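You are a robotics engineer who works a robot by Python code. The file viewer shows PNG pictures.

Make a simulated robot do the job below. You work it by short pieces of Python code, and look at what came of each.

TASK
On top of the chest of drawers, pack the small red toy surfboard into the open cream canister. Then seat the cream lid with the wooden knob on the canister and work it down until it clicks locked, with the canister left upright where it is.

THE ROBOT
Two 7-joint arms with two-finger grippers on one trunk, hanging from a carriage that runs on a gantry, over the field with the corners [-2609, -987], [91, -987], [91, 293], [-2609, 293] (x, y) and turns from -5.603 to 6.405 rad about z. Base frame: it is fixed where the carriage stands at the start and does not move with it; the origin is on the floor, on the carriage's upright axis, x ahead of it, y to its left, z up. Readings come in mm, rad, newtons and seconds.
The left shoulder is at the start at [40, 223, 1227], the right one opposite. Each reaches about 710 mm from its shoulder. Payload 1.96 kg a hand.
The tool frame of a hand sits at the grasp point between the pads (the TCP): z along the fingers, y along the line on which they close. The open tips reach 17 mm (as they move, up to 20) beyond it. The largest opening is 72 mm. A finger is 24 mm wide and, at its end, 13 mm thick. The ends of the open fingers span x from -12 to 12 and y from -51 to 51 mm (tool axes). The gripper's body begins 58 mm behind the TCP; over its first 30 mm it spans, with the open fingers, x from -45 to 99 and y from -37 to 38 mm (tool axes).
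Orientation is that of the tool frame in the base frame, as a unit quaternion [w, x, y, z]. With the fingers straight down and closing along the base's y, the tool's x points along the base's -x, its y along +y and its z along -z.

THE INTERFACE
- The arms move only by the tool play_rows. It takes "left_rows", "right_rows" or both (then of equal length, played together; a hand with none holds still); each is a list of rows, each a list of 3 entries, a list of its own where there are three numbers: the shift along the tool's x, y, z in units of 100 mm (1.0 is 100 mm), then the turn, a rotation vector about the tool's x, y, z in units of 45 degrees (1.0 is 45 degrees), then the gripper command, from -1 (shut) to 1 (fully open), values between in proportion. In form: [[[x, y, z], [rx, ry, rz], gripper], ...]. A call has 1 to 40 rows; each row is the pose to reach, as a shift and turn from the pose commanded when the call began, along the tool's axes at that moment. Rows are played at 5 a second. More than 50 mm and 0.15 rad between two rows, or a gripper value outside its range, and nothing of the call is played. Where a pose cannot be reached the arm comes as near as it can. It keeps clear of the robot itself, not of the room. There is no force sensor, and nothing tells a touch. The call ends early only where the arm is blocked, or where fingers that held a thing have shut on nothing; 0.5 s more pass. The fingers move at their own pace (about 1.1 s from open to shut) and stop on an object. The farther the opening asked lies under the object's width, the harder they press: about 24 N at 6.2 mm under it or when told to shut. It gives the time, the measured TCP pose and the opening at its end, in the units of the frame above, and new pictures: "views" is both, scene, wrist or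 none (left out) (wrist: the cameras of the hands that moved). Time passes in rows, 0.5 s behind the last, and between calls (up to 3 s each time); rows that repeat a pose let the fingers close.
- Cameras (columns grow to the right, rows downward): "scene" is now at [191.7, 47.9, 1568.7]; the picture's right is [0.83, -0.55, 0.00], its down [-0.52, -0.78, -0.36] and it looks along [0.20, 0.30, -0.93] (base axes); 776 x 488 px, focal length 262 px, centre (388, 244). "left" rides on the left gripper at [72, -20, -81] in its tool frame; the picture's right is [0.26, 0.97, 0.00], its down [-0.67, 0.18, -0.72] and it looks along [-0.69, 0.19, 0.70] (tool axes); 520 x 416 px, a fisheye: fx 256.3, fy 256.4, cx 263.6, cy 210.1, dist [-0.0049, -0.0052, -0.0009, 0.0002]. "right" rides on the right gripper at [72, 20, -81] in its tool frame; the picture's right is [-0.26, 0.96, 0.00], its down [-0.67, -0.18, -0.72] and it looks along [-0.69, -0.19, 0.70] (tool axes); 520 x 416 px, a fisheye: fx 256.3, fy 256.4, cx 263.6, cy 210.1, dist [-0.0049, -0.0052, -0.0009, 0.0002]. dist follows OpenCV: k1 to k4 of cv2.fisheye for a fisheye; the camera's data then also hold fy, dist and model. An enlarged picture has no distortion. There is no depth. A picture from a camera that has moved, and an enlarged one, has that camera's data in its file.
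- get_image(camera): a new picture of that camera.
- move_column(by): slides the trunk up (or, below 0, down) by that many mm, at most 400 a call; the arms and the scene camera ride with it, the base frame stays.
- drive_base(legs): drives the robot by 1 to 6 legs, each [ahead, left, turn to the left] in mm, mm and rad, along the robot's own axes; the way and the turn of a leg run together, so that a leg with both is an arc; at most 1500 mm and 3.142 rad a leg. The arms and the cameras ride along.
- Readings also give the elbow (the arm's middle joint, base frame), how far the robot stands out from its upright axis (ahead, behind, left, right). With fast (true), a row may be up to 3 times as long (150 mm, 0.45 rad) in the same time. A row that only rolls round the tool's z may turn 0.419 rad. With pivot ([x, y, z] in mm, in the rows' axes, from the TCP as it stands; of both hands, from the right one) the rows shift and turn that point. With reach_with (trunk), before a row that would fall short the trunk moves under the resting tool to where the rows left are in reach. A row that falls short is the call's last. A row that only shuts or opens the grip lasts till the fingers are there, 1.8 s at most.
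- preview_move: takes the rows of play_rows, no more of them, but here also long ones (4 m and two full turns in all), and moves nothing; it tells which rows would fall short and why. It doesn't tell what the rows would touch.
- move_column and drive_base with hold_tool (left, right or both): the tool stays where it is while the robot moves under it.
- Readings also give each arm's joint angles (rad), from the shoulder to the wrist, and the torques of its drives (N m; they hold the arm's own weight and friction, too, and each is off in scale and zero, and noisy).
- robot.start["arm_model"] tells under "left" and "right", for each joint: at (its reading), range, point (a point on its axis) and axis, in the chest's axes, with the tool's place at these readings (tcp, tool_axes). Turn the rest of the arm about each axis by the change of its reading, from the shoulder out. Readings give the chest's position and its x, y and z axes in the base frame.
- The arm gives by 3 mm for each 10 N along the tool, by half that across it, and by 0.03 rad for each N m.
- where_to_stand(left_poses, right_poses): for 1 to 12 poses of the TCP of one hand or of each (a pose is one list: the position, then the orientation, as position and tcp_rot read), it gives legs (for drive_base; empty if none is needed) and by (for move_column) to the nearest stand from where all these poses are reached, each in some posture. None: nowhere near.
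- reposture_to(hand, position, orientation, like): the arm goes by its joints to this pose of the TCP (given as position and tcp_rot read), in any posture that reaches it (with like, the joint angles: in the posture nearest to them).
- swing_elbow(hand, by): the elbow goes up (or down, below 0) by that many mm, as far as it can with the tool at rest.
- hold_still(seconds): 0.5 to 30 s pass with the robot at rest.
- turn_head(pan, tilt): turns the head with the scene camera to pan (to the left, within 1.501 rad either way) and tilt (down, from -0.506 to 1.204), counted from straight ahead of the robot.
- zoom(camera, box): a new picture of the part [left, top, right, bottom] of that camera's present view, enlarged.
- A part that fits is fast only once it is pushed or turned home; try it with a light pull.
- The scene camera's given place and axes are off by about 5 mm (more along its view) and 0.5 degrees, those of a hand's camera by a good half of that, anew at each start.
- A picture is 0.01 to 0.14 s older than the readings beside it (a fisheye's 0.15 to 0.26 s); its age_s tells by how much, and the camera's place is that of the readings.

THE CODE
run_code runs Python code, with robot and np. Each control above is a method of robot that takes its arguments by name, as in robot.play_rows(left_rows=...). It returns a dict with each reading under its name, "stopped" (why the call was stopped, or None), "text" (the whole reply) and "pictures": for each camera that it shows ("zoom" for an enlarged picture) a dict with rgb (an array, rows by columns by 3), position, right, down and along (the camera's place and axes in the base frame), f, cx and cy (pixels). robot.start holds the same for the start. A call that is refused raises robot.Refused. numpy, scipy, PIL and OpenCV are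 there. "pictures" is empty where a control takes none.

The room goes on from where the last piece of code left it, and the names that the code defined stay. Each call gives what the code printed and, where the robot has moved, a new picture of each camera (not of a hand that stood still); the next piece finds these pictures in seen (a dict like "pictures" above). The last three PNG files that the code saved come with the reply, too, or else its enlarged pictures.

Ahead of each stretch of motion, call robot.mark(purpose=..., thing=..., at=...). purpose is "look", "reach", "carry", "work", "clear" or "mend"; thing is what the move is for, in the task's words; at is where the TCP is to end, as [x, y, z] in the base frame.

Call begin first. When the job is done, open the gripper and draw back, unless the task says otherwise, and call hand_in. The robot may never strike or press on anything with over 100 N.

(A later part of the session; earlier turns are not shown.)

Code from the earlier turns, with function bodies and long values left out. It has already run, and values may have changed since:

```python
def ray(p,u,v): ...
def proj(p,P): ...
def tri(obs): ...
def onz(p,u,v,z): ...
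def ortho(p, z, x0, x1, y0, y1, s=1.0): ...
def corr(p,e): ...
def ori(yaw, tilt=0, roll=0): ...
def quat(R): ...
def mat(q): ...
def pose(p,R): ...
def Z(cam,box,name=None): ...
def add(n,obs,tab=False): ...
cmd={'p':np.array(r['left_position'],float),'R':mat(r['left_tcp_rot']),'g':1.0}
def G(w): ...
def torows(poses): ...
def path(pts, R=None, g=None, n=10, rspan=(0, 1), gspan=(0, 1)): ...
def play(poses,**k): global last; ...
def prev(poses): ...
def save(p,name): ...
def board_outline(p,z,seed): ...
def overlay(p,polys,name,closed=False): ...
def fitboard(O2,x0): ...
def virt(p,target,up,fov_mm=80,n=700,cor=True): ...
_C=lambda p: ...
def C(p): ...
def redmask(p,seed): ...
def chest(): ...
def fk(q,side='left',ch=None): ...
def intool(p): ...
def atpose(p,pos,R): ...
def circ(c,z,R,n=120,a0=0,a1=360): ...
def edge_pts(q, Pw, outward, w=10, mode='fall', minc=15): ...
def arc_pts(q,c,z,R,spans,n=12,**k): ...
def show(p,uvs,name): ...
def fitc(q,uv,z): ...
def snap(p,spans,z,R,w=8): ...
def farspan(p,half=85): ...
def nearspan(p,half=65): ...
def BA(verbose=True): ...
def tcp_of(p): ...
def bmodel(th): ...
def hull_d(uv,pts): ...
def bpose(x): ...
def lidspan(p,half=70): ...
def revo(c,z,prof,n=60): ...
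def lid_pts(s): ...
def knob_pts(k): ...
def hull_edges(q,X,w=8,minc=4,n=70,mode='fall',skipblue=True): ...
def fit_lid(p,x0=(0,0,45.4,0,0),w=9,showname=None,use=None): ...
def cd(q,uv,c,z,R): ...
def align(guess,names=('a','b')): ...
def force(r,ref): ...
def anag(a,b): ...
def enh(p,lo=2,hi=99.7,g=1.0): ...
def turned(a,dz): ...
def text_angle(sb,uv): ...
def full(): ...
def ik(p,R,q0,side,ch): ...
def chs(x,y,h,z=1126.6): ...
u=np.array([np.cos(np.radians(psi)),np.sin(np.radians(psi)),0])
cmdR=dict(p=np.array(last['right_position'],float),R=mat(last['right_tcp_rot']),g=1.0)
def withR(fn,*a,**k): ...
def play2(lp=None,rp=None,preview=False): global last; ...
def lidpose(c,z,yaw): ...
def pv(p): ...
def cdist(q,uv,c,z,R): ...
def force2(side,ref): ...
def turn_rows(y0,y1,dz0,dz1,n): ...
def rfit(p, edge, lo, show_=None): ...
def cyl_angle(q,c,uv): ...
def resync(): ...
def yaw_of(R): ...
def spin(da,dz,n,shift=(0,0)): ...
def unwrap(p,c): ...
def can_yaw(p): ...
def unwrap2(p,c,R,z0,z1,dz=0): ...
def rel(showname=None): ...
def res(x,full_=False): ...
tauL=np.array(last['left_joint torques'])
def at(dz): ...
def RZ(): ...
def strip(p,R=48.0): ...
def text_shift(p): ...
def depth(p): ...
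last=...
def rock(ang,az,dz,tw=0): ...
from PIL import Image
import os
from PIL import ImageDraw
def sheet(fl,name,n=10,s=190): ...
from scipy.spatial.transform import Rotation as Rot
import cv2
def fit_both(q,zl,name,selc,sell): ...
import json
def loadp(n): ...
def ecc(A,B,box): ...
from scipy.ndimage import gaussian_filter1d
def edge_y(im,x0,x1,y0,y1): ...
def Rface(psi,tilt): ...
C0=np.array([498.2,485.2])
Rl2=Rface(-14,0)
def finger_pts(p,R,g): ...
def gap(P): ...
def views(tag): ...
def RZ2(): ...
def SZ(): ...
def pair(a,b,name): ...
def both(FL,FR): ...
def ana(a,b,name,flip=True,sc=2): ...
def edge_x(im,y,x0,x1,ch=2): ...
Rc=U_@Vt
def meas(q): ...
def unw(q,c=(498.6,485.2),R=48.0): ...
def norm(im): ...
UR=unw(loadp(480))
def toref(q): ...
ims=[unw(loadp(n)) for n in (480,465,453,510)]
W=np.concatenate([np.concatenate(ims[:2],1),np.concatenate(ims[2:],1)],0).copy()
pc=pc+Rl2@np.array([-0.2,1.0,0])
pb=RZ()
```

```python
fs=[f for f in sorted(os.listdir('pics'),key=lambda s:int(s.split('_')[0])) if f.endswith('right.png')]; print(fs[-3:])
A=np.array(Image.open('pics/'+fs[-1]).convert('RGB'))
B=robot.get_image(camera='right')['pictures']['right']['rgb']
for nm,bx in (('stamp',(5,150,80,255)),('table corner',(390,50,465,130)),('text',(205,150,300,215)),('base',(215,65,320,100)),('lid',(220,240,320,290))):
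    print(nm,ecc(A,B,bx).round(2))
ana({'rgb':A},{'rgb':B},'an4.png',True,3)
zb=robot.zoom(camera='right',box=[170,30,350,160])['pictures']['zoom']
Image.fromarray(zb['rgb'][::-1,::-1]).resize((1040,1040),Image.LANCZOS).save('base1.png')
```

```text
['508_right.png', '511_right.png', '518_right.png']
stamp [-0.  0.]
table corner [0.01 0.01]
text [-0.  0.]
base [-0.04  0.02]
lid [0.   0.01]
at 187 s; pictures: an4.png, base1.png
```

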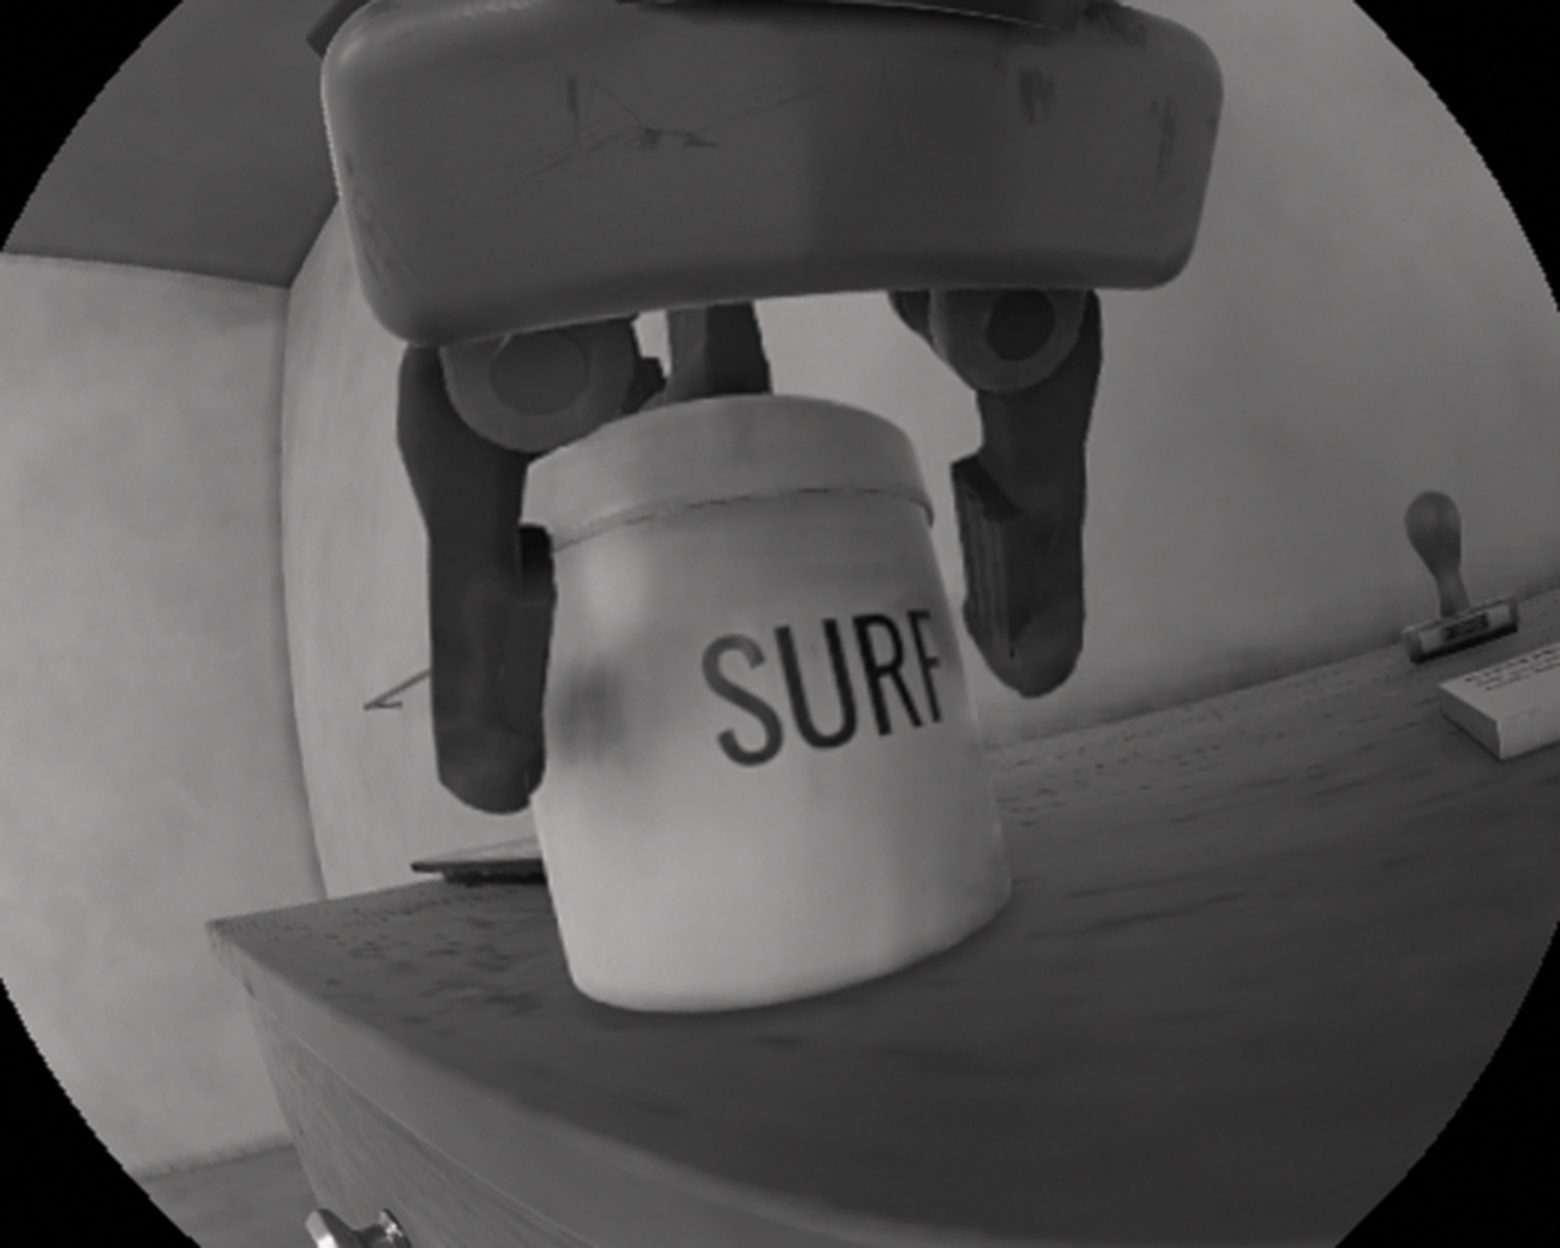

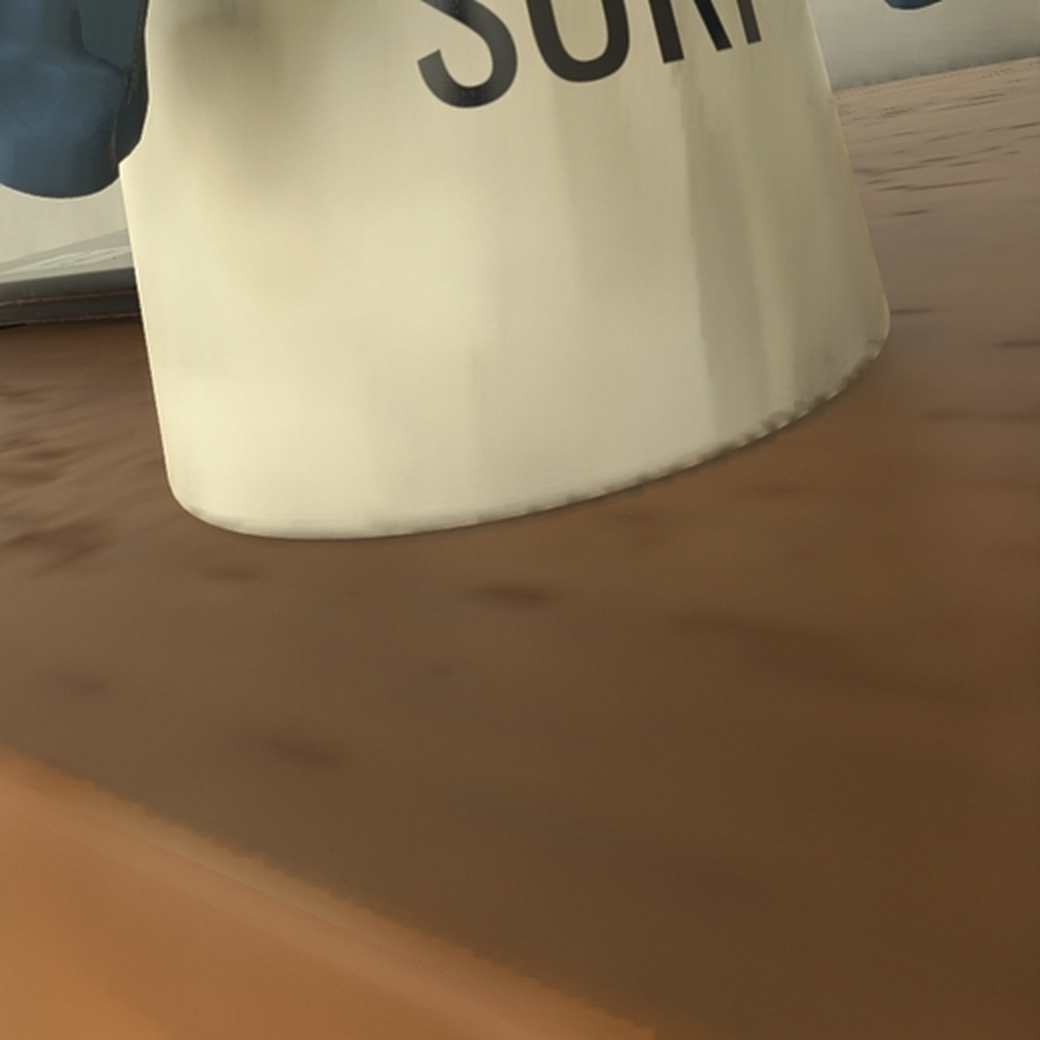

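```python
A=np.array(Image.open('pics/511_right.png').convert('RGB'))
BX=(('stamp',(5,150,80,255)),('table corner',(390,50,465,130)),('drawer knob',(370,0,440,35)),('text',(205,150,300,215)),('base',(215,65,320,100)),('lid',(205,235,245,290)))
for nm,bx in BX:
    try: print(nm,ecc(A,B,bx).round(2))
    except Exception as e: print(nm,'-')
ana({'rgb':A},{'rgb':B},'an5.png',True,3)
```

```text
stamp [-0.72  1.12]
table corner [0.27 0.67]
drawer knob [0.72 0.31]
text [0.51 2.44]
base [0.57 1.59]
lid [0.52 2.07]
at 187 s; pictures: an5.png
```

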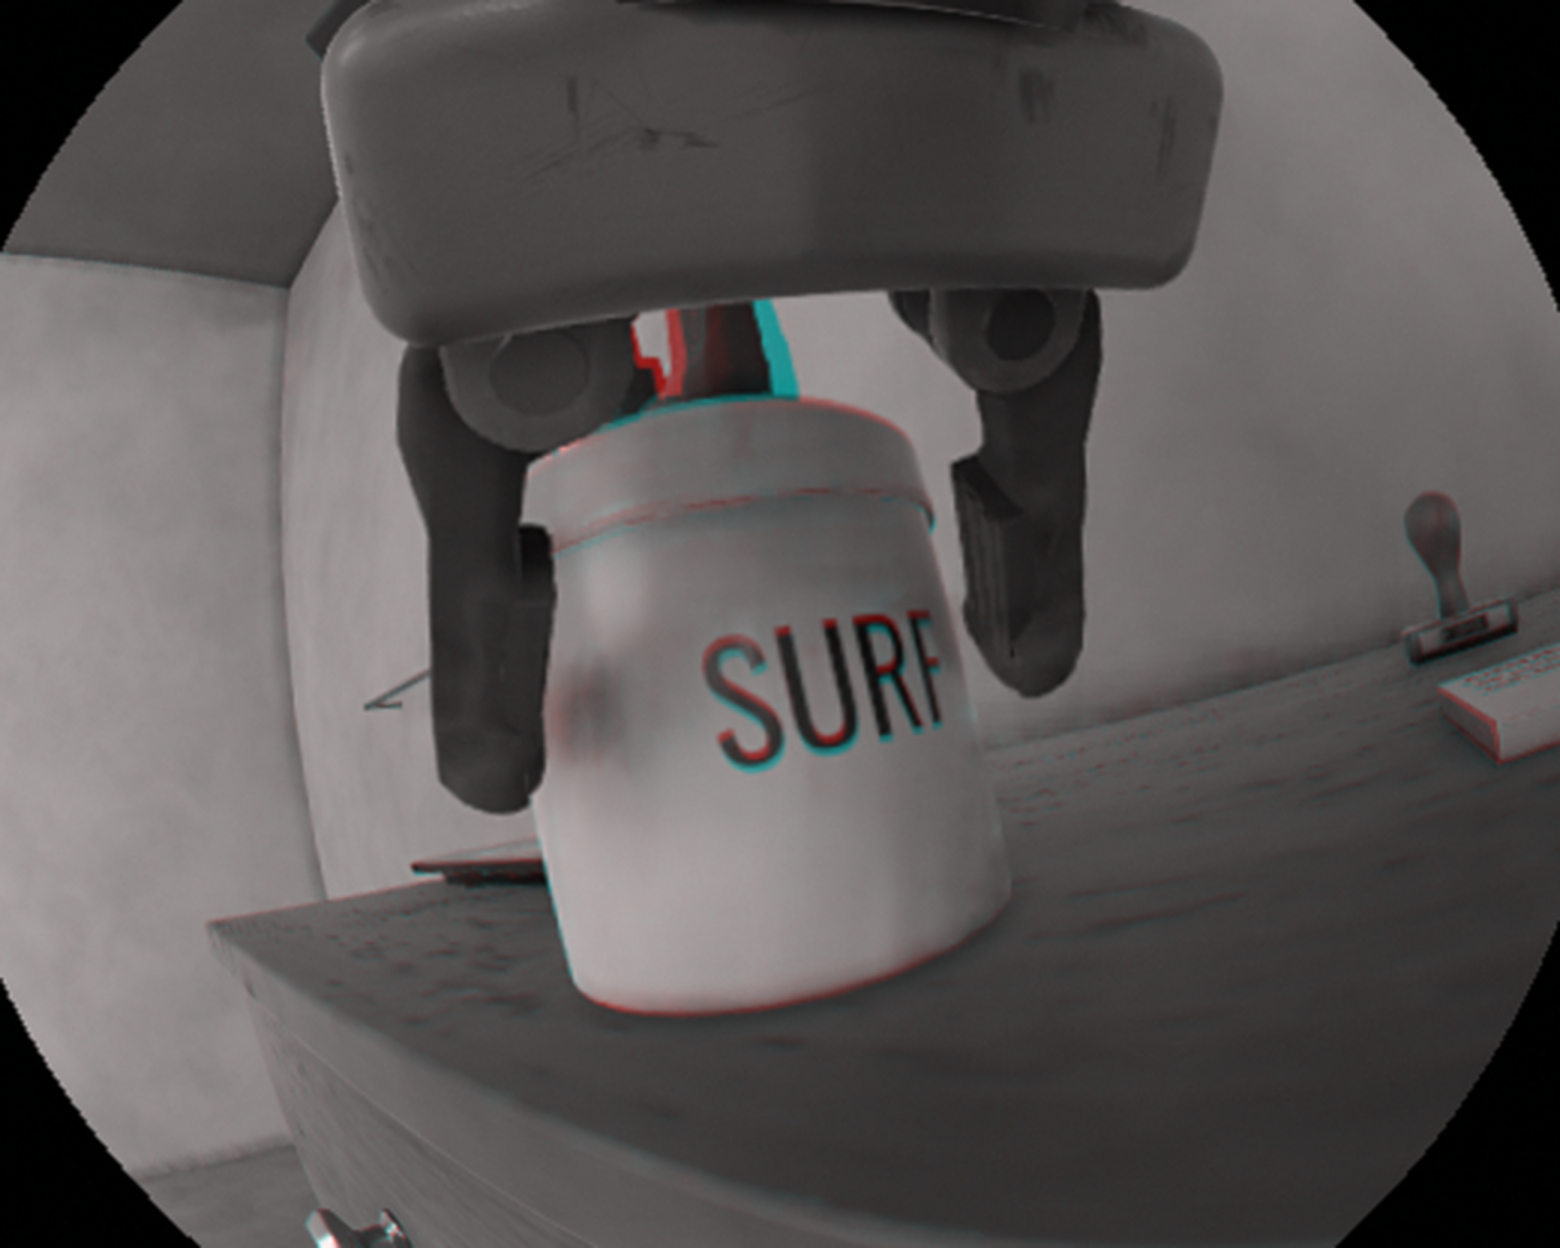

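```python
robot.mark(purpose='work',thing='cream lid with the wooden knob',at=[float(x) for x in at(4)[0]])
r=play2([at(2.3),at(3.2),at(4),at(4)]); print(last.get('stopped'))
print(force2('left',tauL))
pc_=RZ(); ana(pb,pc_,'an6.png'); _=rel()
B2=robot.get_image(camera='right')['pictures']['right']['rgb']
for nm,bx in BX:
    try: print(nm,ecc(B,B2,bx).round(2))
    except Exception as e: print(nm,'-')
```

```text
left cmd [497.536 485.422 930.3  ] meas [495.6, 486.1, 928.1] fk [496.713 486.302 928.672] rot err [0.014 0.114 0.219] w 17.0
  q [2.543, 0.054, -0.192, 2.016, -0.073, -0.531, -0.201] tau [10.35, -2.37, -0.33, -3.51, 0.07, -0.24, -0.09] elbow [335.7, 479.2, 1325.0]
right cmd [463.489 442.827 858.181] meas [463.0, 442.3, 856.3] fk [462.404 442.848 857.177] rot err [-0.043  0.04   0.012] w 72.2
  q [1.276, -0.183, 1.325, 1.431, 0.339, 0.6, -1.473] tau [10.48, -2.36, 6.42, 1.4, -1.45, 0.1, 0.04] elbow [329.2, 84.3, 1045.3]
view 86 t 187.7 chest [84.4, 280.1, 1124.1]
None
[ 1.708 -0.141 -3.945]
lid base centre in tool [-0.397  0.594 44.353] tilt deg [ 0.025 -0.316] rms px 0.11606173943295062 47 13
stamp [ 0.01 -0.03]
table corner [ 0.06 -0.04]
drawer knob [ 0.07 -0.08]
text [ 0.52 -0.11]
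base [ 0.69 -0.31]
lid [1.79 3.63]
at 188 s; pictures: scene, an6.png
```

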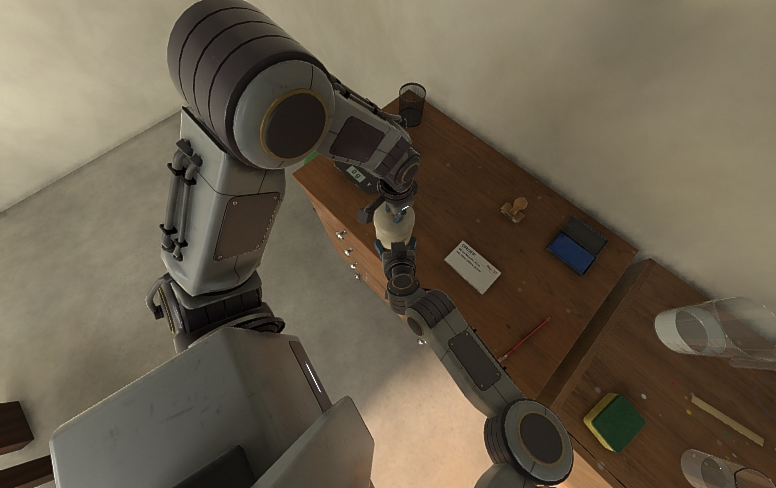

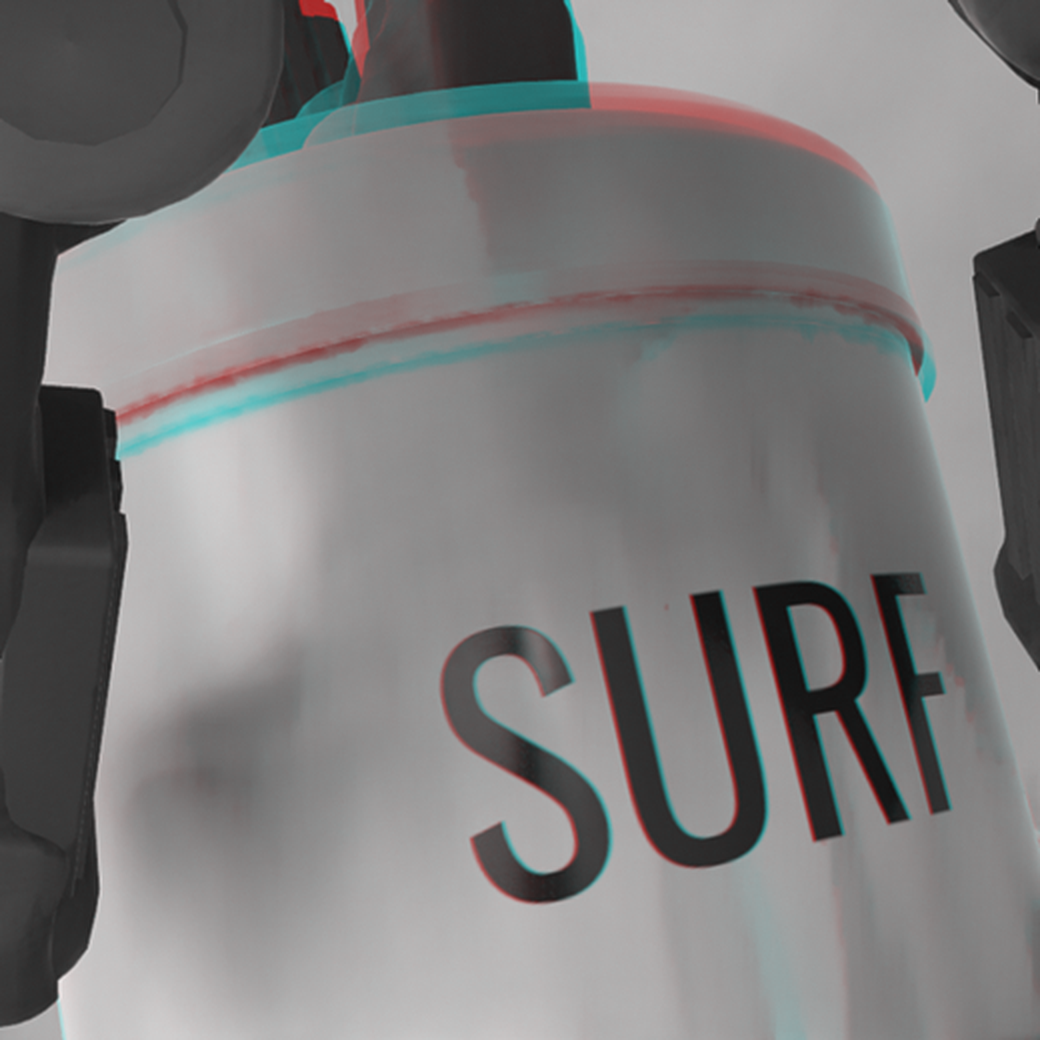

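```python
for f in sorted(os.listdir('pics'),key=lambda s:int(s.split('_')[0])):
    n=int(f.split('_')[0])
    if f.endswith('zoom.json') and n>=430:
        d=json.load(open('pics/'+f)); print(n,d['position'],d['f'],d['cx'],d['cy'],d.get('age_s'))
def overh(q):
    im=q['rgb']
    ys=np.arange(250,298); xs=[edge_x(im,y,int(52+(y-300)*0.27)-9,int(52+(y-300)*0.27)+11) for y in ys]
    k=np.polyfit(ys,xs,1); ov=[]
    for y in range(315,385):
        xw=np.polyval(k,y); d=-np.gradient(gaussian_filter1d(im[y,:,2].astype(float),0.6)); x0=int(xw-20); seg=d[x0:int(xw+2)]
        j=int(np.clip(seg.argmax(),1,len(seg)-2)); a,b,c=seg[j-1:j+2]; ov.append(xw-(x0+j+np.clip(0.5*(a-c)/(a-2*b+c-1e-9),-1,1)))
    ov=gaussian_filter1d(np.array(ov),2); return round(ov.max()*0.171,2)
for nm,q in [(n,loadp(n)) for n in (440,442,446,449,453,455,458,465,468,480)]+[('pa',pa),('pb',pb),('pc',pc_)]: print(nm,overh(q))
```

```text
432 [380.3, 376.4, 848.3] 412.6 256.2 333.3 0.19
433 [380.3, 376.4, 848.3] 791.8 214.5 47.2 0.19
434 [281.6, 290.2, 1469.1] 1597.3 345.3 329.4 0.021
435 [425.3, 482.9, 1029.2] 361.2 256.2 402.9 0.161
436 [425.3, 482.9, 1029.2] 597.9 255.1 647.8 0.161
440 [380.5, 376.2, 848.4] 803.1 227.9 224.8 0.178
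442 [379.4, 376.6, 848.0] 803.1 227.9 224.8 0.197
443 [379.4, 376.6, 848.0] 412.6 256.2 333.3 0.197
446 [379.5, 376.4, 848.2] 803.1 227.9 224.8 0.183
447 [379.5, 376.4, 848.2] 412.6 256.2 333.3 0.183
449 [379.3, 376.3, 848.0] 803.1 227.9 224.8 0.201
450 [379.3, 376.3, 848.0] 412.6 256.2 333.3 0.201
453 [380.0, 376.6, 847.7] 803.1 227.9 224.8 0.187
455 [379.6, 375.0, 845.7] 803.1 227.9 224.8 0.185
458 [380.0, 375.2, 845.8] 803.1 227.9 224.8 0.195
459 [424.7, 483.0, 1007.6] 361.2 256.2 402.9 0.166
460 [424.7, 483.0, 1007.6] 597.9 255.1 647.8 0.166
465 [380.0, 375.2, 845.8] 803.1 227.9 224.8 0.195
466 [380.0, 375.2, 845.8] 701.9 222.0 119.1 0.195
468 [379.2, 374.9, 846.0] 803.1 227.9 224.8 0.198
469 [379.2, 374.9, 846.0] 429.6 243.2 347.1 0.198
471 [423.0, 483.5, 1011.7] 361.2 256.2 402.9 0.169
472 [423.0, 483.5, 1011.7] 597.9 255.1 647.8 0.169
474 [379.2, 374.9, 845.8] 803.1 227.9 224.8 0.185
476 [379.2, 374.9, 845.8] 701.9 222.0 148.4 0.185
477 [423.4, 483.5, 1036.5] 469.6 255.7 504.8 0.156
478 [281.6, 290.3, 1464.5] 1907.2 337.0 356.9 0.015
480 [379.5, 375.1, 845.6] 803.1 227.9 224.8 0.176
481 [423.4, 483.8, 1007.2] 361.2 256.2 402.9 0.18
482 [423.4, 483.8, 1007.2] 597.9 255.1 647.8 0.18
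489 [444.6, 349.3, 950.2] 343.8 256.2 381.6 0.183
490 [431.6, 514.4, 1010.4] 339.8 369.4 404.9 0.154
491 [281.6, 290.2, 1466.9] 1558.4 346.3 380.9 0.047
493 [444.6, 349.3, 950.2] 500.4 255.4 578.9 0.183
494 [281.6, 290.2, 1466.9] 2555.7 300.2 380.6 0.047
496 [445.4, 351.9, 939.1] 500.4 255.4 578.9 0.169
497 [281.9, 290.7, 1467.4] 2555.7 300.2 380.6 0.033
500 [446.6, 350.5, 939.5] 500.4 255.4 578.9 0.189
501 [282.3, 290.8, 1467.2] 2555.7 300.2 380.6 0.019
504 [445.7, 351.1, 938.8] 500.4 255.4 578.9 0.191
505 [282.6, 290.9, 1467.4] 2555.7 300.2 380.6 0.021
510 [377.4, 375.6, 843.7] 803.1 227.9 224.8 0.199
512 [423.4, 483.3, 1008.7] 361.2 256.2 402.9 0.17
513 [423.4, 483.3, 1008.7] 597.9 255.1 647.8 0.17
515 [377.4, 375.2, 843.6] 803.1 227.9 224.8 0.187
516 [424.4, 484.5, 1006.9] 361.2 256.2 402.9 0.158
517 [424.4, 484.5, 1006.9] 597.9 255.1 647.8 0.158
520 [377.4, 375.2, 843.6] 576.4 271.4 578.1 0.187
522 [377.4, 375.2, 843.6] 803.1 227.9 224.8 0.172
523 [423.1, 483.6, 1009.3] 361.2 256.2 402.9 0.176
524 [423.1, 483.6, 1009.3] 597.9 255.1 647.8 0.176
440 1.48
442 2.09
446 2.05
449 1.95
453 2.13
455 1.97
458 2.02
465 2.04
468 1.93
480 2.14
pa 2.0
pb 1.92
pc 1.57
at 188 s; pictures: none, as the robot has not moved
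```

```python
def rewarp(q,qr,size=520):
    # same camera centre: resample q into the zoom geometry of qr
    uu,vv=np.meshgrid(np.arange(size),np.arange(size))
    mx=((uu-qr['cx'])/qr['f']*q['f']+q['cx']).astype(np.float32); my=((vv-qr['cy'])/qr['f']*q['f']+q['cy']).astype(np.float32)
    return cv2.remap(q['rgb'],mx,my,cv2.INTER_CUBIC)
qr=loadp(480); ns=(344,349,361,365,369,373,382,391,395,400,403,408,414,420,426,440,442,480,510,522)
W=Image.new('RGB',(10*200,2*400))
for i,n in enumerate(ns):
    im=Image.fromarray(rewarp(loadp(n),qr)).crop((15,280,82,414)).resize((200,400),Image.LANCZOS)
    ImageDraw.Draw(im).text((2,2),str(n),fill=(255,0,0)); W.paste(im,((i%10)*200,(i//10)*400))
W.save('ovh2.png')
for f in sorted(os.listdir('pics'),key=lambda s:int(s.split('_')[0])):
    if f.endswith('left.json') and 150<int(f.split('_')[0])<200:
        d=json.load(open('pics/'+f)); Rw=np.array([d['right'],d['down'],d['along']]).T@Rc.T
        t=np.array(d['position'])-Rw@np.array([72,-20,-81.])
        print(f,t.round(1),round(float(np.degrees(np.arctan2(-Rw[1,0],-Rw[0,0]))),1))
```

```text
155_left.json [464.8 151.5 818. ] -0.1
157_left.json [464.8 151.5 818. ] -0.1
161_left.json [509.8 486.4 933.4] -0.2
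168_left.json [506.5 486.4 843.9] -0.1
176_left.json [518.  487.7 939. ] -0.1
181_left.json [758.9 502.2 874.5] -0.1
186_left.json [762.6 505.7 844.4] -0.1
190_left.json [502.2 487.5 952.6] -0.1
198_left.json [500.1 483.7 943.9] -0.1
at 188 s; pictures: ovh2.png
```

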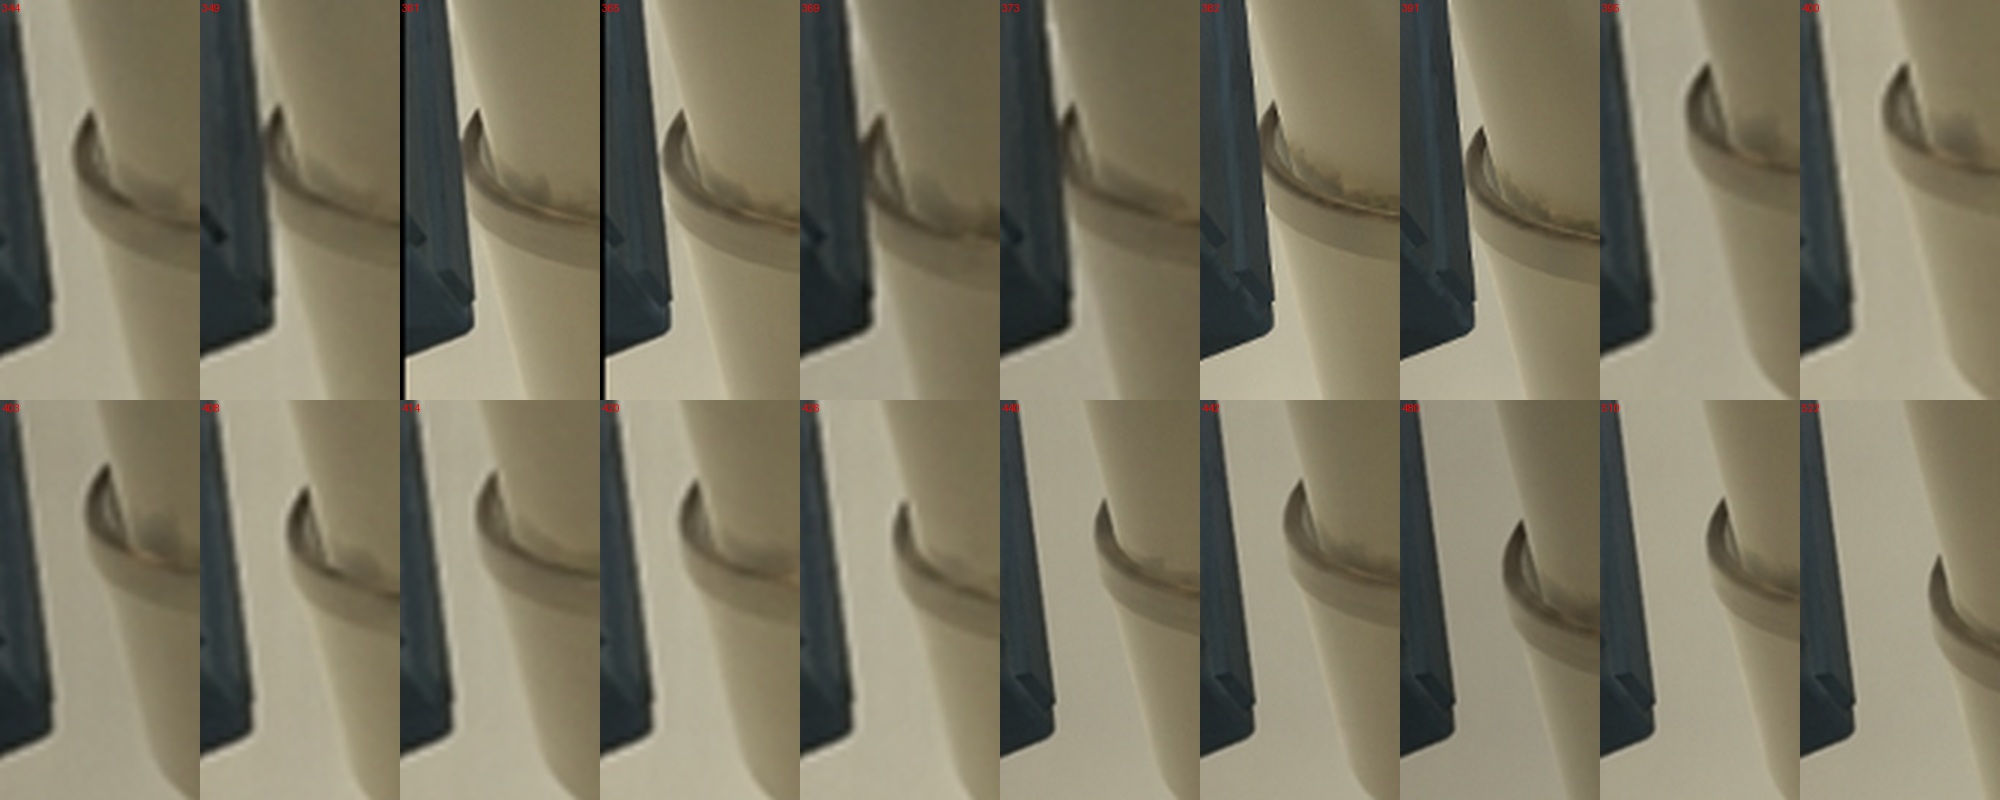

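```python
def overh2(im,f=803.1):
    g=im[...,2].astype(float)
    def fall(y,x0,x1):
        d=-np.gradient(gaussian_filter1d(g[y-1:y+2].mean(0),0.8)); seg=d[x0:x1]
        j=int(np.clip(seg.argmax(),1,len(seg)-2)); a,b,c=seg[j-1:j+2]; return x0+j+np.clip(0.5*(a-c)/(a-2*b+c-1e-9),-1,1)
    x=fall(285,32,62); ys=np.arange(230,296); xs=np.array([fall(y,int(x+(y-285)*0.265)-4,int(x+(y-285)*0.265)+6) for y in ys])
    k=np.polyfit(ys,xs,1); ov=[]
    for y in range(305,385):
        xw=np.polyval(k,y); ov.append(xw-fall(y,int(xw-17),int(xw+2)))
    from scipy.ndimage import median_filter
    ov=gaussian_filter1d(median_filter(np.array(ov),7),2); j=ov.argmax()
    return round(ov[j]*0.171,2),305+j,round(k[0],3),round(np.polyval(k,300),1),round(np.std(xs-np.polyval(k,ys)),2)
for n in (344,349,357,361,363,365,369,373,378,381,385,390,395,400,403,408,414,420,426,440,442,443,446,447,449,450,453,465,468,469,480,510,515,522):
    print(n,*overh2(rewarp(loadp(n),qr)))
```

```text
344 2.27 347 0.257 42.6 0.39
349 1.55 362 0.215 39.2 1.58
357 1.76 333 0.202 37.3 1.57
361 1.72 353 0.236 38.6 1.7
363 1.93 348 0.236 38.9 1.14
365 2.14 349 0.245 39.4 1.2
369 1.74 375 0.208 38.2 1.38
373 2.13 333 0.209 37.3 1.64
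378 2.1 330 0.207 37.1 1.52
381 2.52 328 0.231 37.9 1.55
385 1.31 356 0.196 37.5 1.49
390 1.78 356 0.226 38.3 1.67
395 2.58 330 0.255 52.2 0.09
400 2.58 330 0.254 51.8 0.19
403 2.59 330 0.253 52.3 0.14
408 2.35 338 0.256 49.9 0.19
414 2.25 332 0.265 47.0 0.17
420 2.1 334 0.253 46.8 0.15
426 1.63 339 0.253 47.5 0.13
440 1.49 340 0.252 48.1 0.09
442 2.09 336 0.25 48.5 0.08
443 2.1 334 0.253 48.3 0.14
446 2.1 335 0.252 48.2 0.09
447 2.1 334 0.253 47.8 0.13
449 1.98 343 0.251 48.4 0.12
450 2.12 339 0.252 48.1 0.15
453 2.1 336 0.252 48.2 0.1
465 2.02 349 0.252 53.3 0.12
468 1.92 364 0.251 52.0 0.1
469 2.04 361 0.253 51.8 0.11
480 2.18 353 0.252 51.9 0.08
510 1.98 344 0.258 54.3 0.11
515 1.87 350 0.26 53.4 0.13
522 1.55 362 0.259 54.6 0.12
at 188 s; pictures: none, as the robot has not moved
```

```python
RcR=np.array([[-0.26,0.96,0],[-0.67,-0.18,-0.72],[-0.69,-0.19,0.70]]).T; U_,_,Vt=np.linalg.svd(RcR); RcR=U_@Vt
nn=np.array([-u[1],u[0]])
for f in sorted(os.listdir('pics'),key=lambda s:int(s.split('_')[0])):
    if f.endswith('right.json') and int(f.split('_')[0])>330:
        d=json.load(open('pics/'+f)); Rw=np.array([d['right'],d['down'],d['along']]).T@RcR.T
        t=np.array(d['position'])-Rw@np.array([72,20,-81.])
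        print(f,t.round(1),'d',round(float((C0-t[:2])@u[:2]),1),'lat',round(float((C0-t[:2])@nn),1))
W=Image.new('RGB',(1040+776,520))
W.paste(Image.open('pics/352_zoom.png'),(0,0)); W.paste(Image.open('pics/353_zoom.png'),(520,0)); W.paste(Image.open('pics/354_zoom.png'),(1040,0)); W.save('wedge_old.png')
W=Image.new('RGB',(520*4,416*2))
for i,n in enumerate((347,351,359,366,370,374,380,387)):
    try: W.paste(Image.open(f'pics/{n}_right.png'),((i%4)*520,(i//4)*416))
    except Exception as e: print(n,'none')
W.save('wedge_old2.png')
```

```text
331_right.json [ 269.1   30.2 1058.7] d 495.8 lat 116.9
333_right.json [ 394.6  254.5 1059.5] d 243.4 lat 68.9
336_right.json [449.2 433.7 859.8] d 71.0 lat -4.5
347_right.json [465.8 448.6 859.5] d 48.9 lat -1.3
351_right.json [466.4 448.5 860.5] d 48.5 lat -0.8
359_right.json [466.7 452.4 859.3] d 45.4 lat -3.1
366_right.json [468.2 450.4 860.5] d 46.0 lat -0.6
370_right.json [467.9 450.2 860.7] d 46.3 lat -0.7
374_right.json [467.  450.3 860.9] d 46.8 lat -1.5
380_right.json [467.2 451.  860.3] d 46.1 lat -1.8
387_right.json [467.4 450.9 860.2] d 46.1 lat -1.6
397_right.json [465.2 445.6 860.5] d 51.6 lat 0.2
401_right.json [465.2 445.5 860.5] d 51.6 lat 0.3
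411_right.json [465.2 445.7 860.5] d 51.5 lat 0.2
417_right.json [465.3 445.7 860.6] d 51.4 lat 0.2
424_right.json [465.4 445.8 860.6] d 51.3 lat 0.3
429_right.json [465.1 445.4 860.5] d 51.8 lat 0.3
437_right.json [465.2 445.6 860.5] d 51.6 lat 0.2
444_right.json [464.3 445.8 860.3] d 52.0 lat -0.7
451_right.json [464.1 445.6 860.1] d 52.2 lat -0.7
456_right.json [464.6 444.2 857.7] d 53.1 lat 0.6
461_right.json [464.9 444.4 857.9] d 52.7 lat 0.8
464_right.json [464.9 444.4 857.9] d 52.7 lat 0.8
470_right.json [464.2 444.1 858. ] d 53.4 lat 0.4
475_right.json [464.2 444.1 857.8] d 53.4 lat 0.4
483_right.json [464.4 444.3 857.6] d 53.0 lat 0.5
485_right.json [464.4 444.3 857.6] d 53.0 lat 0.5
487_right.json [464.4 444.3 857.6] d 53.0 lat 0.5
492_right.json [489.4 448.  930.4] d 34.1 lat 17.1
498_right.json [490.1 450.7 919.7] d 31.6 lat 15.9
502_right.json [491.4 449.4 920.8] d 31.8 lat 17.8
506_right.json [490.6 450.1 920.6] d 31.8 lat 16.8
508_right.json [490.6 450.1 920.6] d 31.8 lat 16.8
511_right.json [461.8 445.4 856. ] d 53.9 lat -2.3
518_right.json [461.8 445.  855.9] d 54.2 lat -2.1
519_right.json [461.8 445.  855.9] d 54.2 lat -2.1
525_right.json [461.8 445.  855.9] d 54.2 lat -2.1
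526_right.json [461.8 445.  855.9] d 54.2 lat -2.1
at 188 s; pictures: wedge_old.png
```

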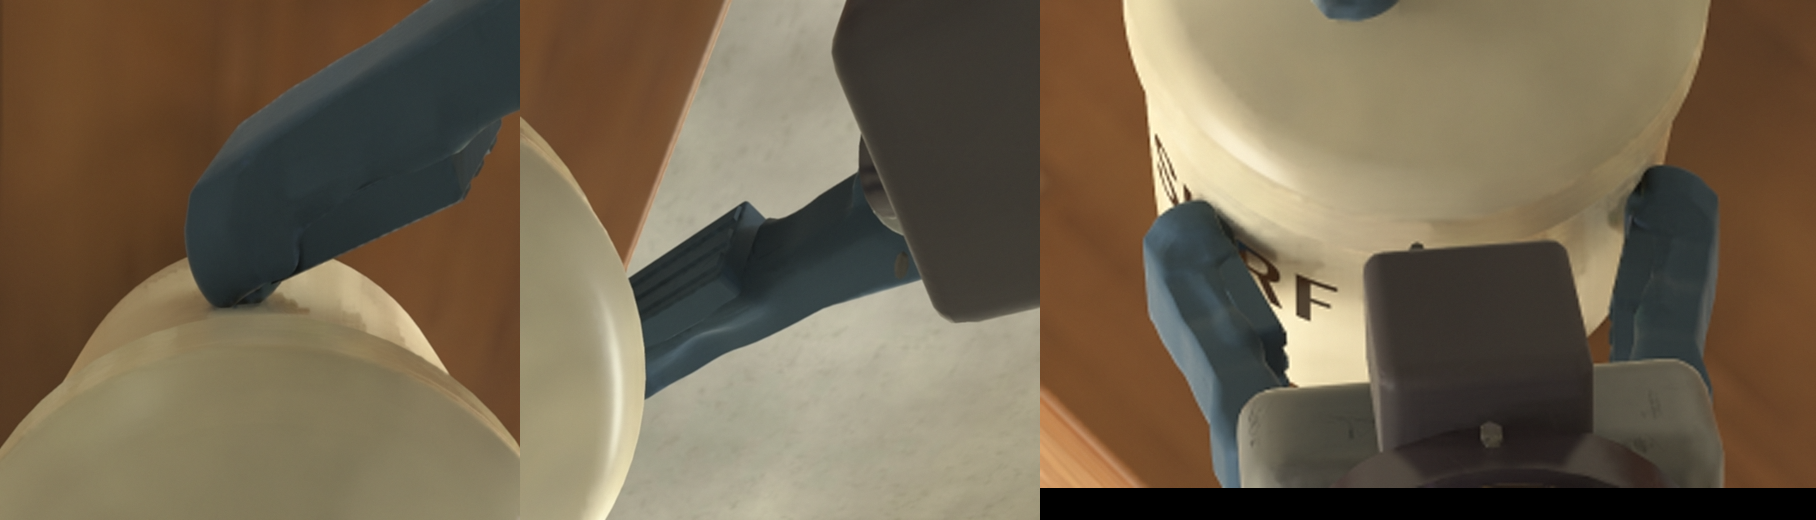

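```python
cmd['p']=cmd['p']-np.array([0,0,1.7]); cmdR['p']=cmdR['p']-np.array([0,0,1.7])
zs=925.8; LC=np.array([498.15,485.35]); ECC=np.array([-0.35,0.25,0]); TLT=Rot.from_rotvec([0.0055,0,0]).as_matrix()
def LPo(yaw,dz,g=-1,c=None):
    Rz_=Rface(yaw,0); c=LC if c is None else c
    return (np.r_[c,zs+dz]-Rz_@ECC,Rz_@TLT,g)
def ease(n):
    v=np.minimum(1,np.minimum((np.arange(n)+1)/3,(n-np.arange(n))/3)); return np.cumsum(v)/v.sum()
lp=[LPo(-14,d) for d in (6,12,19)]
s=ease(11); dzs=[24,25,24,22,20,18,17,16,15.5,15,15]
lp+=[LPo(-14+189*a,d) for a,d in zip(s,dzs)]+[LPo(175,15)]
ok=play2(lp,preview=True)
if ok:
    robot.mark(purpose='mend',thing='cream lid with the wooden knob',at=[float(x) for x in lp[-1][0]])
    r=play2(lp); print(last.get('stopped'))
    tL2=np.array(last['left_joint torques']); tR2=np.array(last['right_joint torques'])
    pl=robot.zoom(camera='left',box=[160,20,370,200])['pictures']['zoom']
    psn=robot.zoom(camera='scene',box=[355,195,435,262])['pictures']['zoom']
    fit_both(pl,896.4,'fl2',lambda u:(u[:,1]<200),lambda u:(u[:,1]>235)&(u[:,1]<420))
    fit_both(psn,896.4,'fs2',lambda u:(u[:,1]>235)&(u[:,1]<295),lambda u:(u[:,1]>60)&(u[:,1]<205))
    p=RZ(); Image.fromarray(p['rgb'][::-1,::-1]).save('rz2.png')
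```

```text
every row is in reach
Traceback (most recent call last):
  File "code145", line 14, in <module>
    r=play2(lp); print(last.get('stopped'))
  File "code86", line 14, in play2
    r=robot.play_rows(**kw);last=r;VIEW[0]+=1
Refused: row 7 steps farther than a row can; nothing moved
at 188 s; pictures: scene
```

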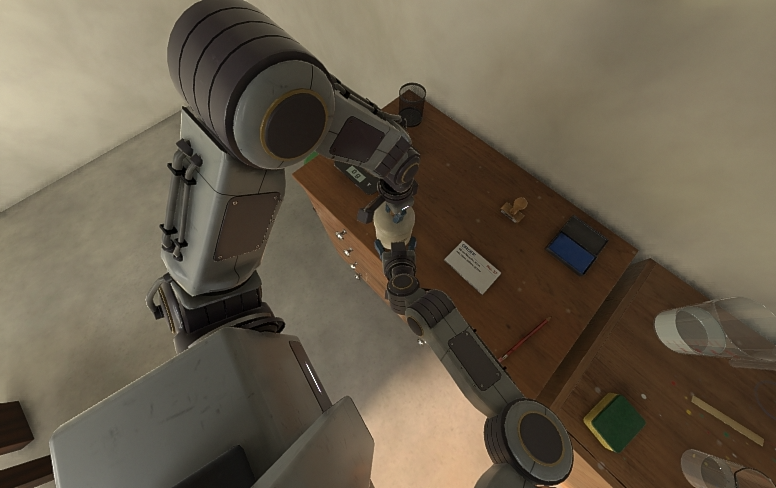

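```python
print(cmd['p'])
lp=[LPo(-14,d) for d in (6,12,18)]
s=ease(11); dzs=[22,21.5,20.5,19.5,18.5,17.5,16.5,15.7,15.2,15,15]
lp+=[LPo(-14+189*a,d) for a,d in zip(s,dzs)]+[LPo(175,15)]
robot.mark(purpose='mend',thing='cream lid with the wooden knob',at=[float(x) for x in lp[-1][0]])
r=play2(lp); print(last.get('stopped'))
tL2=np.array(last['left_joint torques']); tR2=np.array(last['right_joint torques'])
pl=robot.zoom(camera='left',box=[160,20,370,200])['pictures']['zoom']
psn=robot.zoom(camera='scene',box=[355,195,435,262])['pictures']['zoom']
p=RZ(); Image.fromarray(p['rgb'][::-1,::-1]).save('rz2.png')
fit_both(pl,896.4,'fl2',lambda u:(u[:,1]<200),lambda u:(u[:,1]>235)&(u[:,1]<420))
fit_both(psn,896.4,'fs2',lambda u:(u[:,1]>235)&(u[:,1]<295),lambda u:(u[:,1]>60)&(u[:,1]<205))
```

```text
[497.536 485.422 928.6  ]
left cmd [498.52  485.569 940.8  ] meas [499.0, 486.0, 943.9] fk [498.402 486.299 943.396] rot err [-0.189  0.251  0.071] w 17.0
  q [2.576, 0.433, 0.192, 1.993, 0.553, -0.541, 2.873] tau [9.21, -3.7, 3.21, -3.73, -0.09, -0.01, -0.05] elbow [335.0, 565.2, 1311.4]
right cmd [463.489 442.827 856.481] meas [462.9, 442.4, 856.3] fk [462.404 442.974 857.177] rot err [-0.043  0.04   0.012] w 72.2
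  q [1.276, -0.183, 1.325, 1.431, 0.339, 0.6, -1.473] tau [10.5, -2.44, 6.46, 1.51, -1.43, 0.06, 0.03] elbow [329.2, 84.3, 1045.3]
view 87 t 191.3 chest [84.4, 280.2, 1124.1]
None
fl2 lid [499.562 485.365] 43 0.5746703598336467 can [500.216 483.692] 64 0.204884777691424 lateral [ 0.178 -0.984] -1.7629879896040241 along 0.34571684066998626
fs2 lid [499.281 490.357] 51 1.094630591857083 can [495.857 485.121] 28 0.10349486545455022 lateral [-0.668  0.744] 1.6057629159105766 along 6.046103972003925
at 191 s; pictures: scene, left, rz2.png, fl2.png, fs2.png
```

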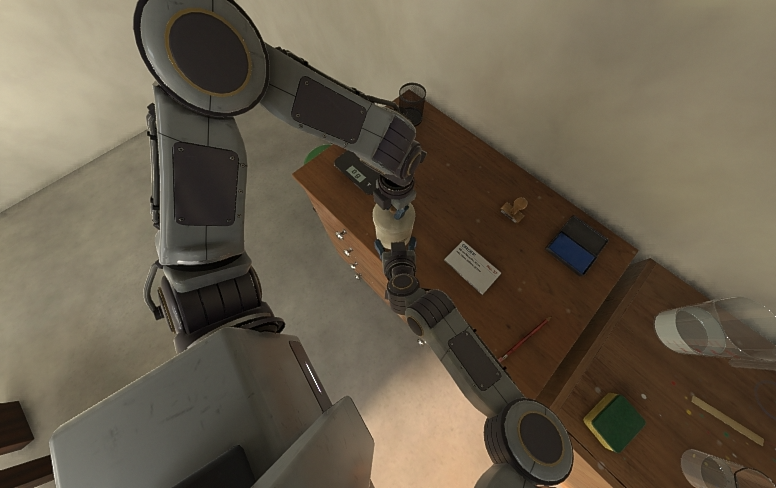

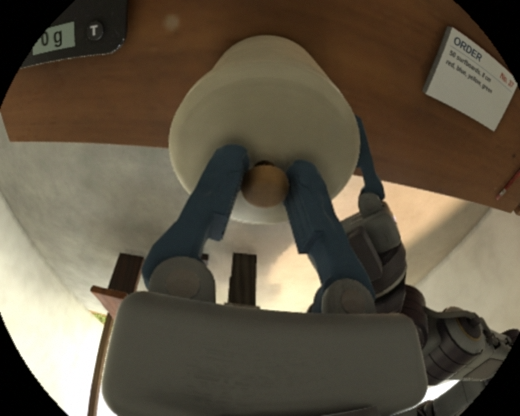

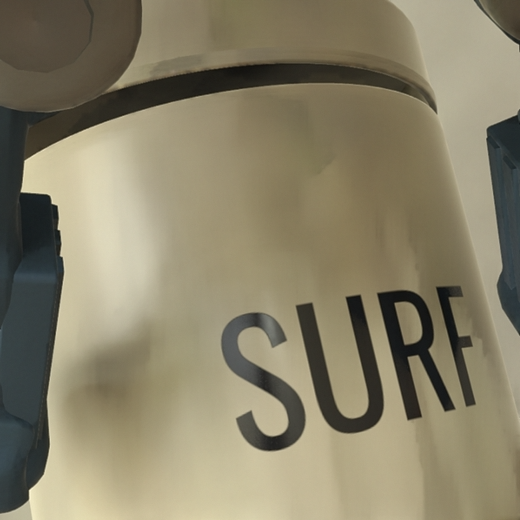

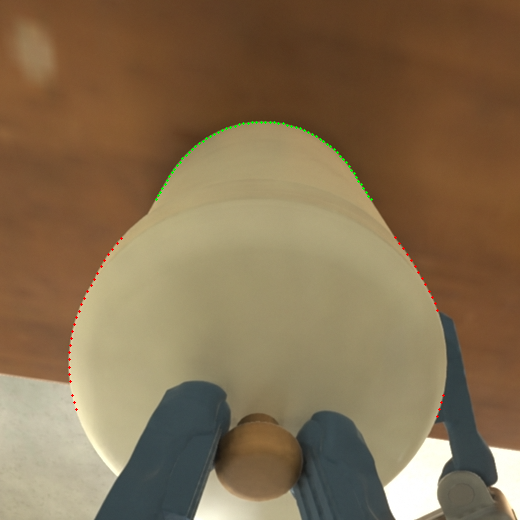

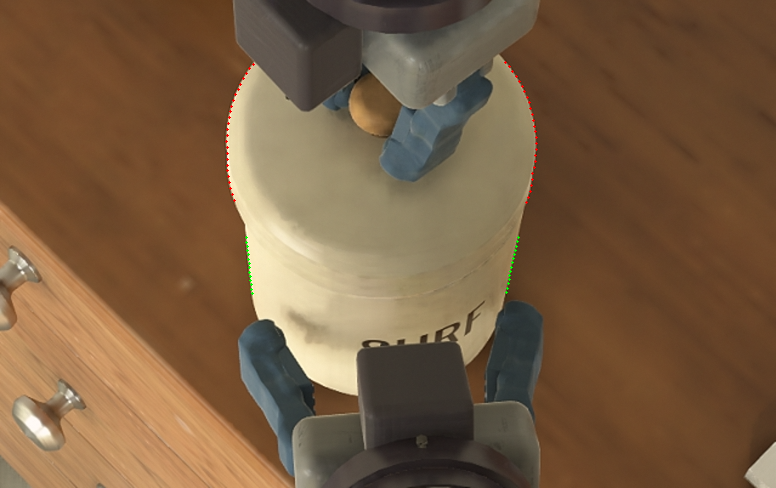

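```python
pl=robot.zoom(camera='left',box=[160,20,370,200])['pictures']['zoom']
psn=robot.zoom(camera='scene',box=[355,195,435,262])['pictures']['zoom']
for zl in (898.3,899.3,900.3):
    fit_both(pl,zl,'fl3',lambda u:(u[:,1]<200),lambda u:(u[:,1]>235)&(u[:,1]<420))
fit_both(psn,899.3,'fs3',lambda u:(u[:,1]>235)&(u[:,1]<295),lambda u:(u[:,1]>60)&(u[:,1]<205))
_=rel()
pr=robot.zoom(camera='right',box=[195,215,305,315])['pictures']['zoom']
Image.fromarray(pr['rgb'][::-1,::-1]).resize((1040,1040),Image.LANCZOS).save('rz3.png')
print(last['text'])
```

```text
fl3 lid [499.479 485.335] 40 0.44845752043644893 can [500.216 483.697] 64 0.203569293925554 lateral [ 0.178 -0.984] -1.7423629335031372 along 0.4334624305568681
fl3 lid [499.401 485.217] 40 0.5061578787168202 can [500.216 483.697] 64 0.203569293925554 lateral [ 0.178 -0.984] -1.6404537075472887 along 0.5315998034014396
fl3 lid [499.416 485.049] 40 0.5034513642261516 can [500.216 483.697] 64 0.203569293925554 lateral [ 0.178 -0.984] -1.4726074531846178 along 0.5467180692061246
fs3 lid [497.757 488.873] 51 0.5958749191349852 can [495.872 485.134] 28 0.10013726758040775 lateral [-0.668  0.744] 1.5205699137553812 along 3.9009174564904274
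lid base centre in tool [-0.458  0.582 44.494] tilt deg [ 0.224 -0.215] rms px 0.2857510103375027 36 16
t: 191.3
left_position: [499.0, 486.0, 943.9]
left_tcp_rot: [-0.001, 0.999, -0.043, -0.002]
left_gripper_width: 17.0
left_joint angles: [2.576, 0.433, 0.192, 1.993, 0.553, -0.541, 2.873]
left_joint torques: [9.21, -3.7, 3.21, -3.73, -0.09, -0.01, -0.05]
left_elbow: [335.0, 565.2, 1311.4]
right_position: [462.9, 442.4, 856.3]
right_tcp_rot: [0.418, -0.375, 0.804, 0.195]
right_gripper_width: 72.2
right_joint angles: [1.276, -0.183, 1.325, 1.431, 0.339, 0.6, -1.473]
right_joint torques: [10.5, -2.44, 6.46, 1.51, -1.43, 0.06, 0.03]
right_elbow: [329.2, 84.3, 1045.3]
left joints allow a turn about the tool's z of: [6.283, -0.175]
trunk travel left (down, up): [-448.0, 392.0]
robot x, y, heading: [85.0, 280.9, -0.194]
stands out: [465.0, 94.0, 393.0, 282.0]
chest position: [84.4, 280.2, 1124.1]
chest axes: [[0.9815, -0.1915, 0.0], [0.1915, 0.9815, 0.0], [0.0, 0.0, 1.0]]
head pan, tilt: [0.984, 1.197]
at 191 s; pictures: fl3.png, fs3.png, rz3.png
```

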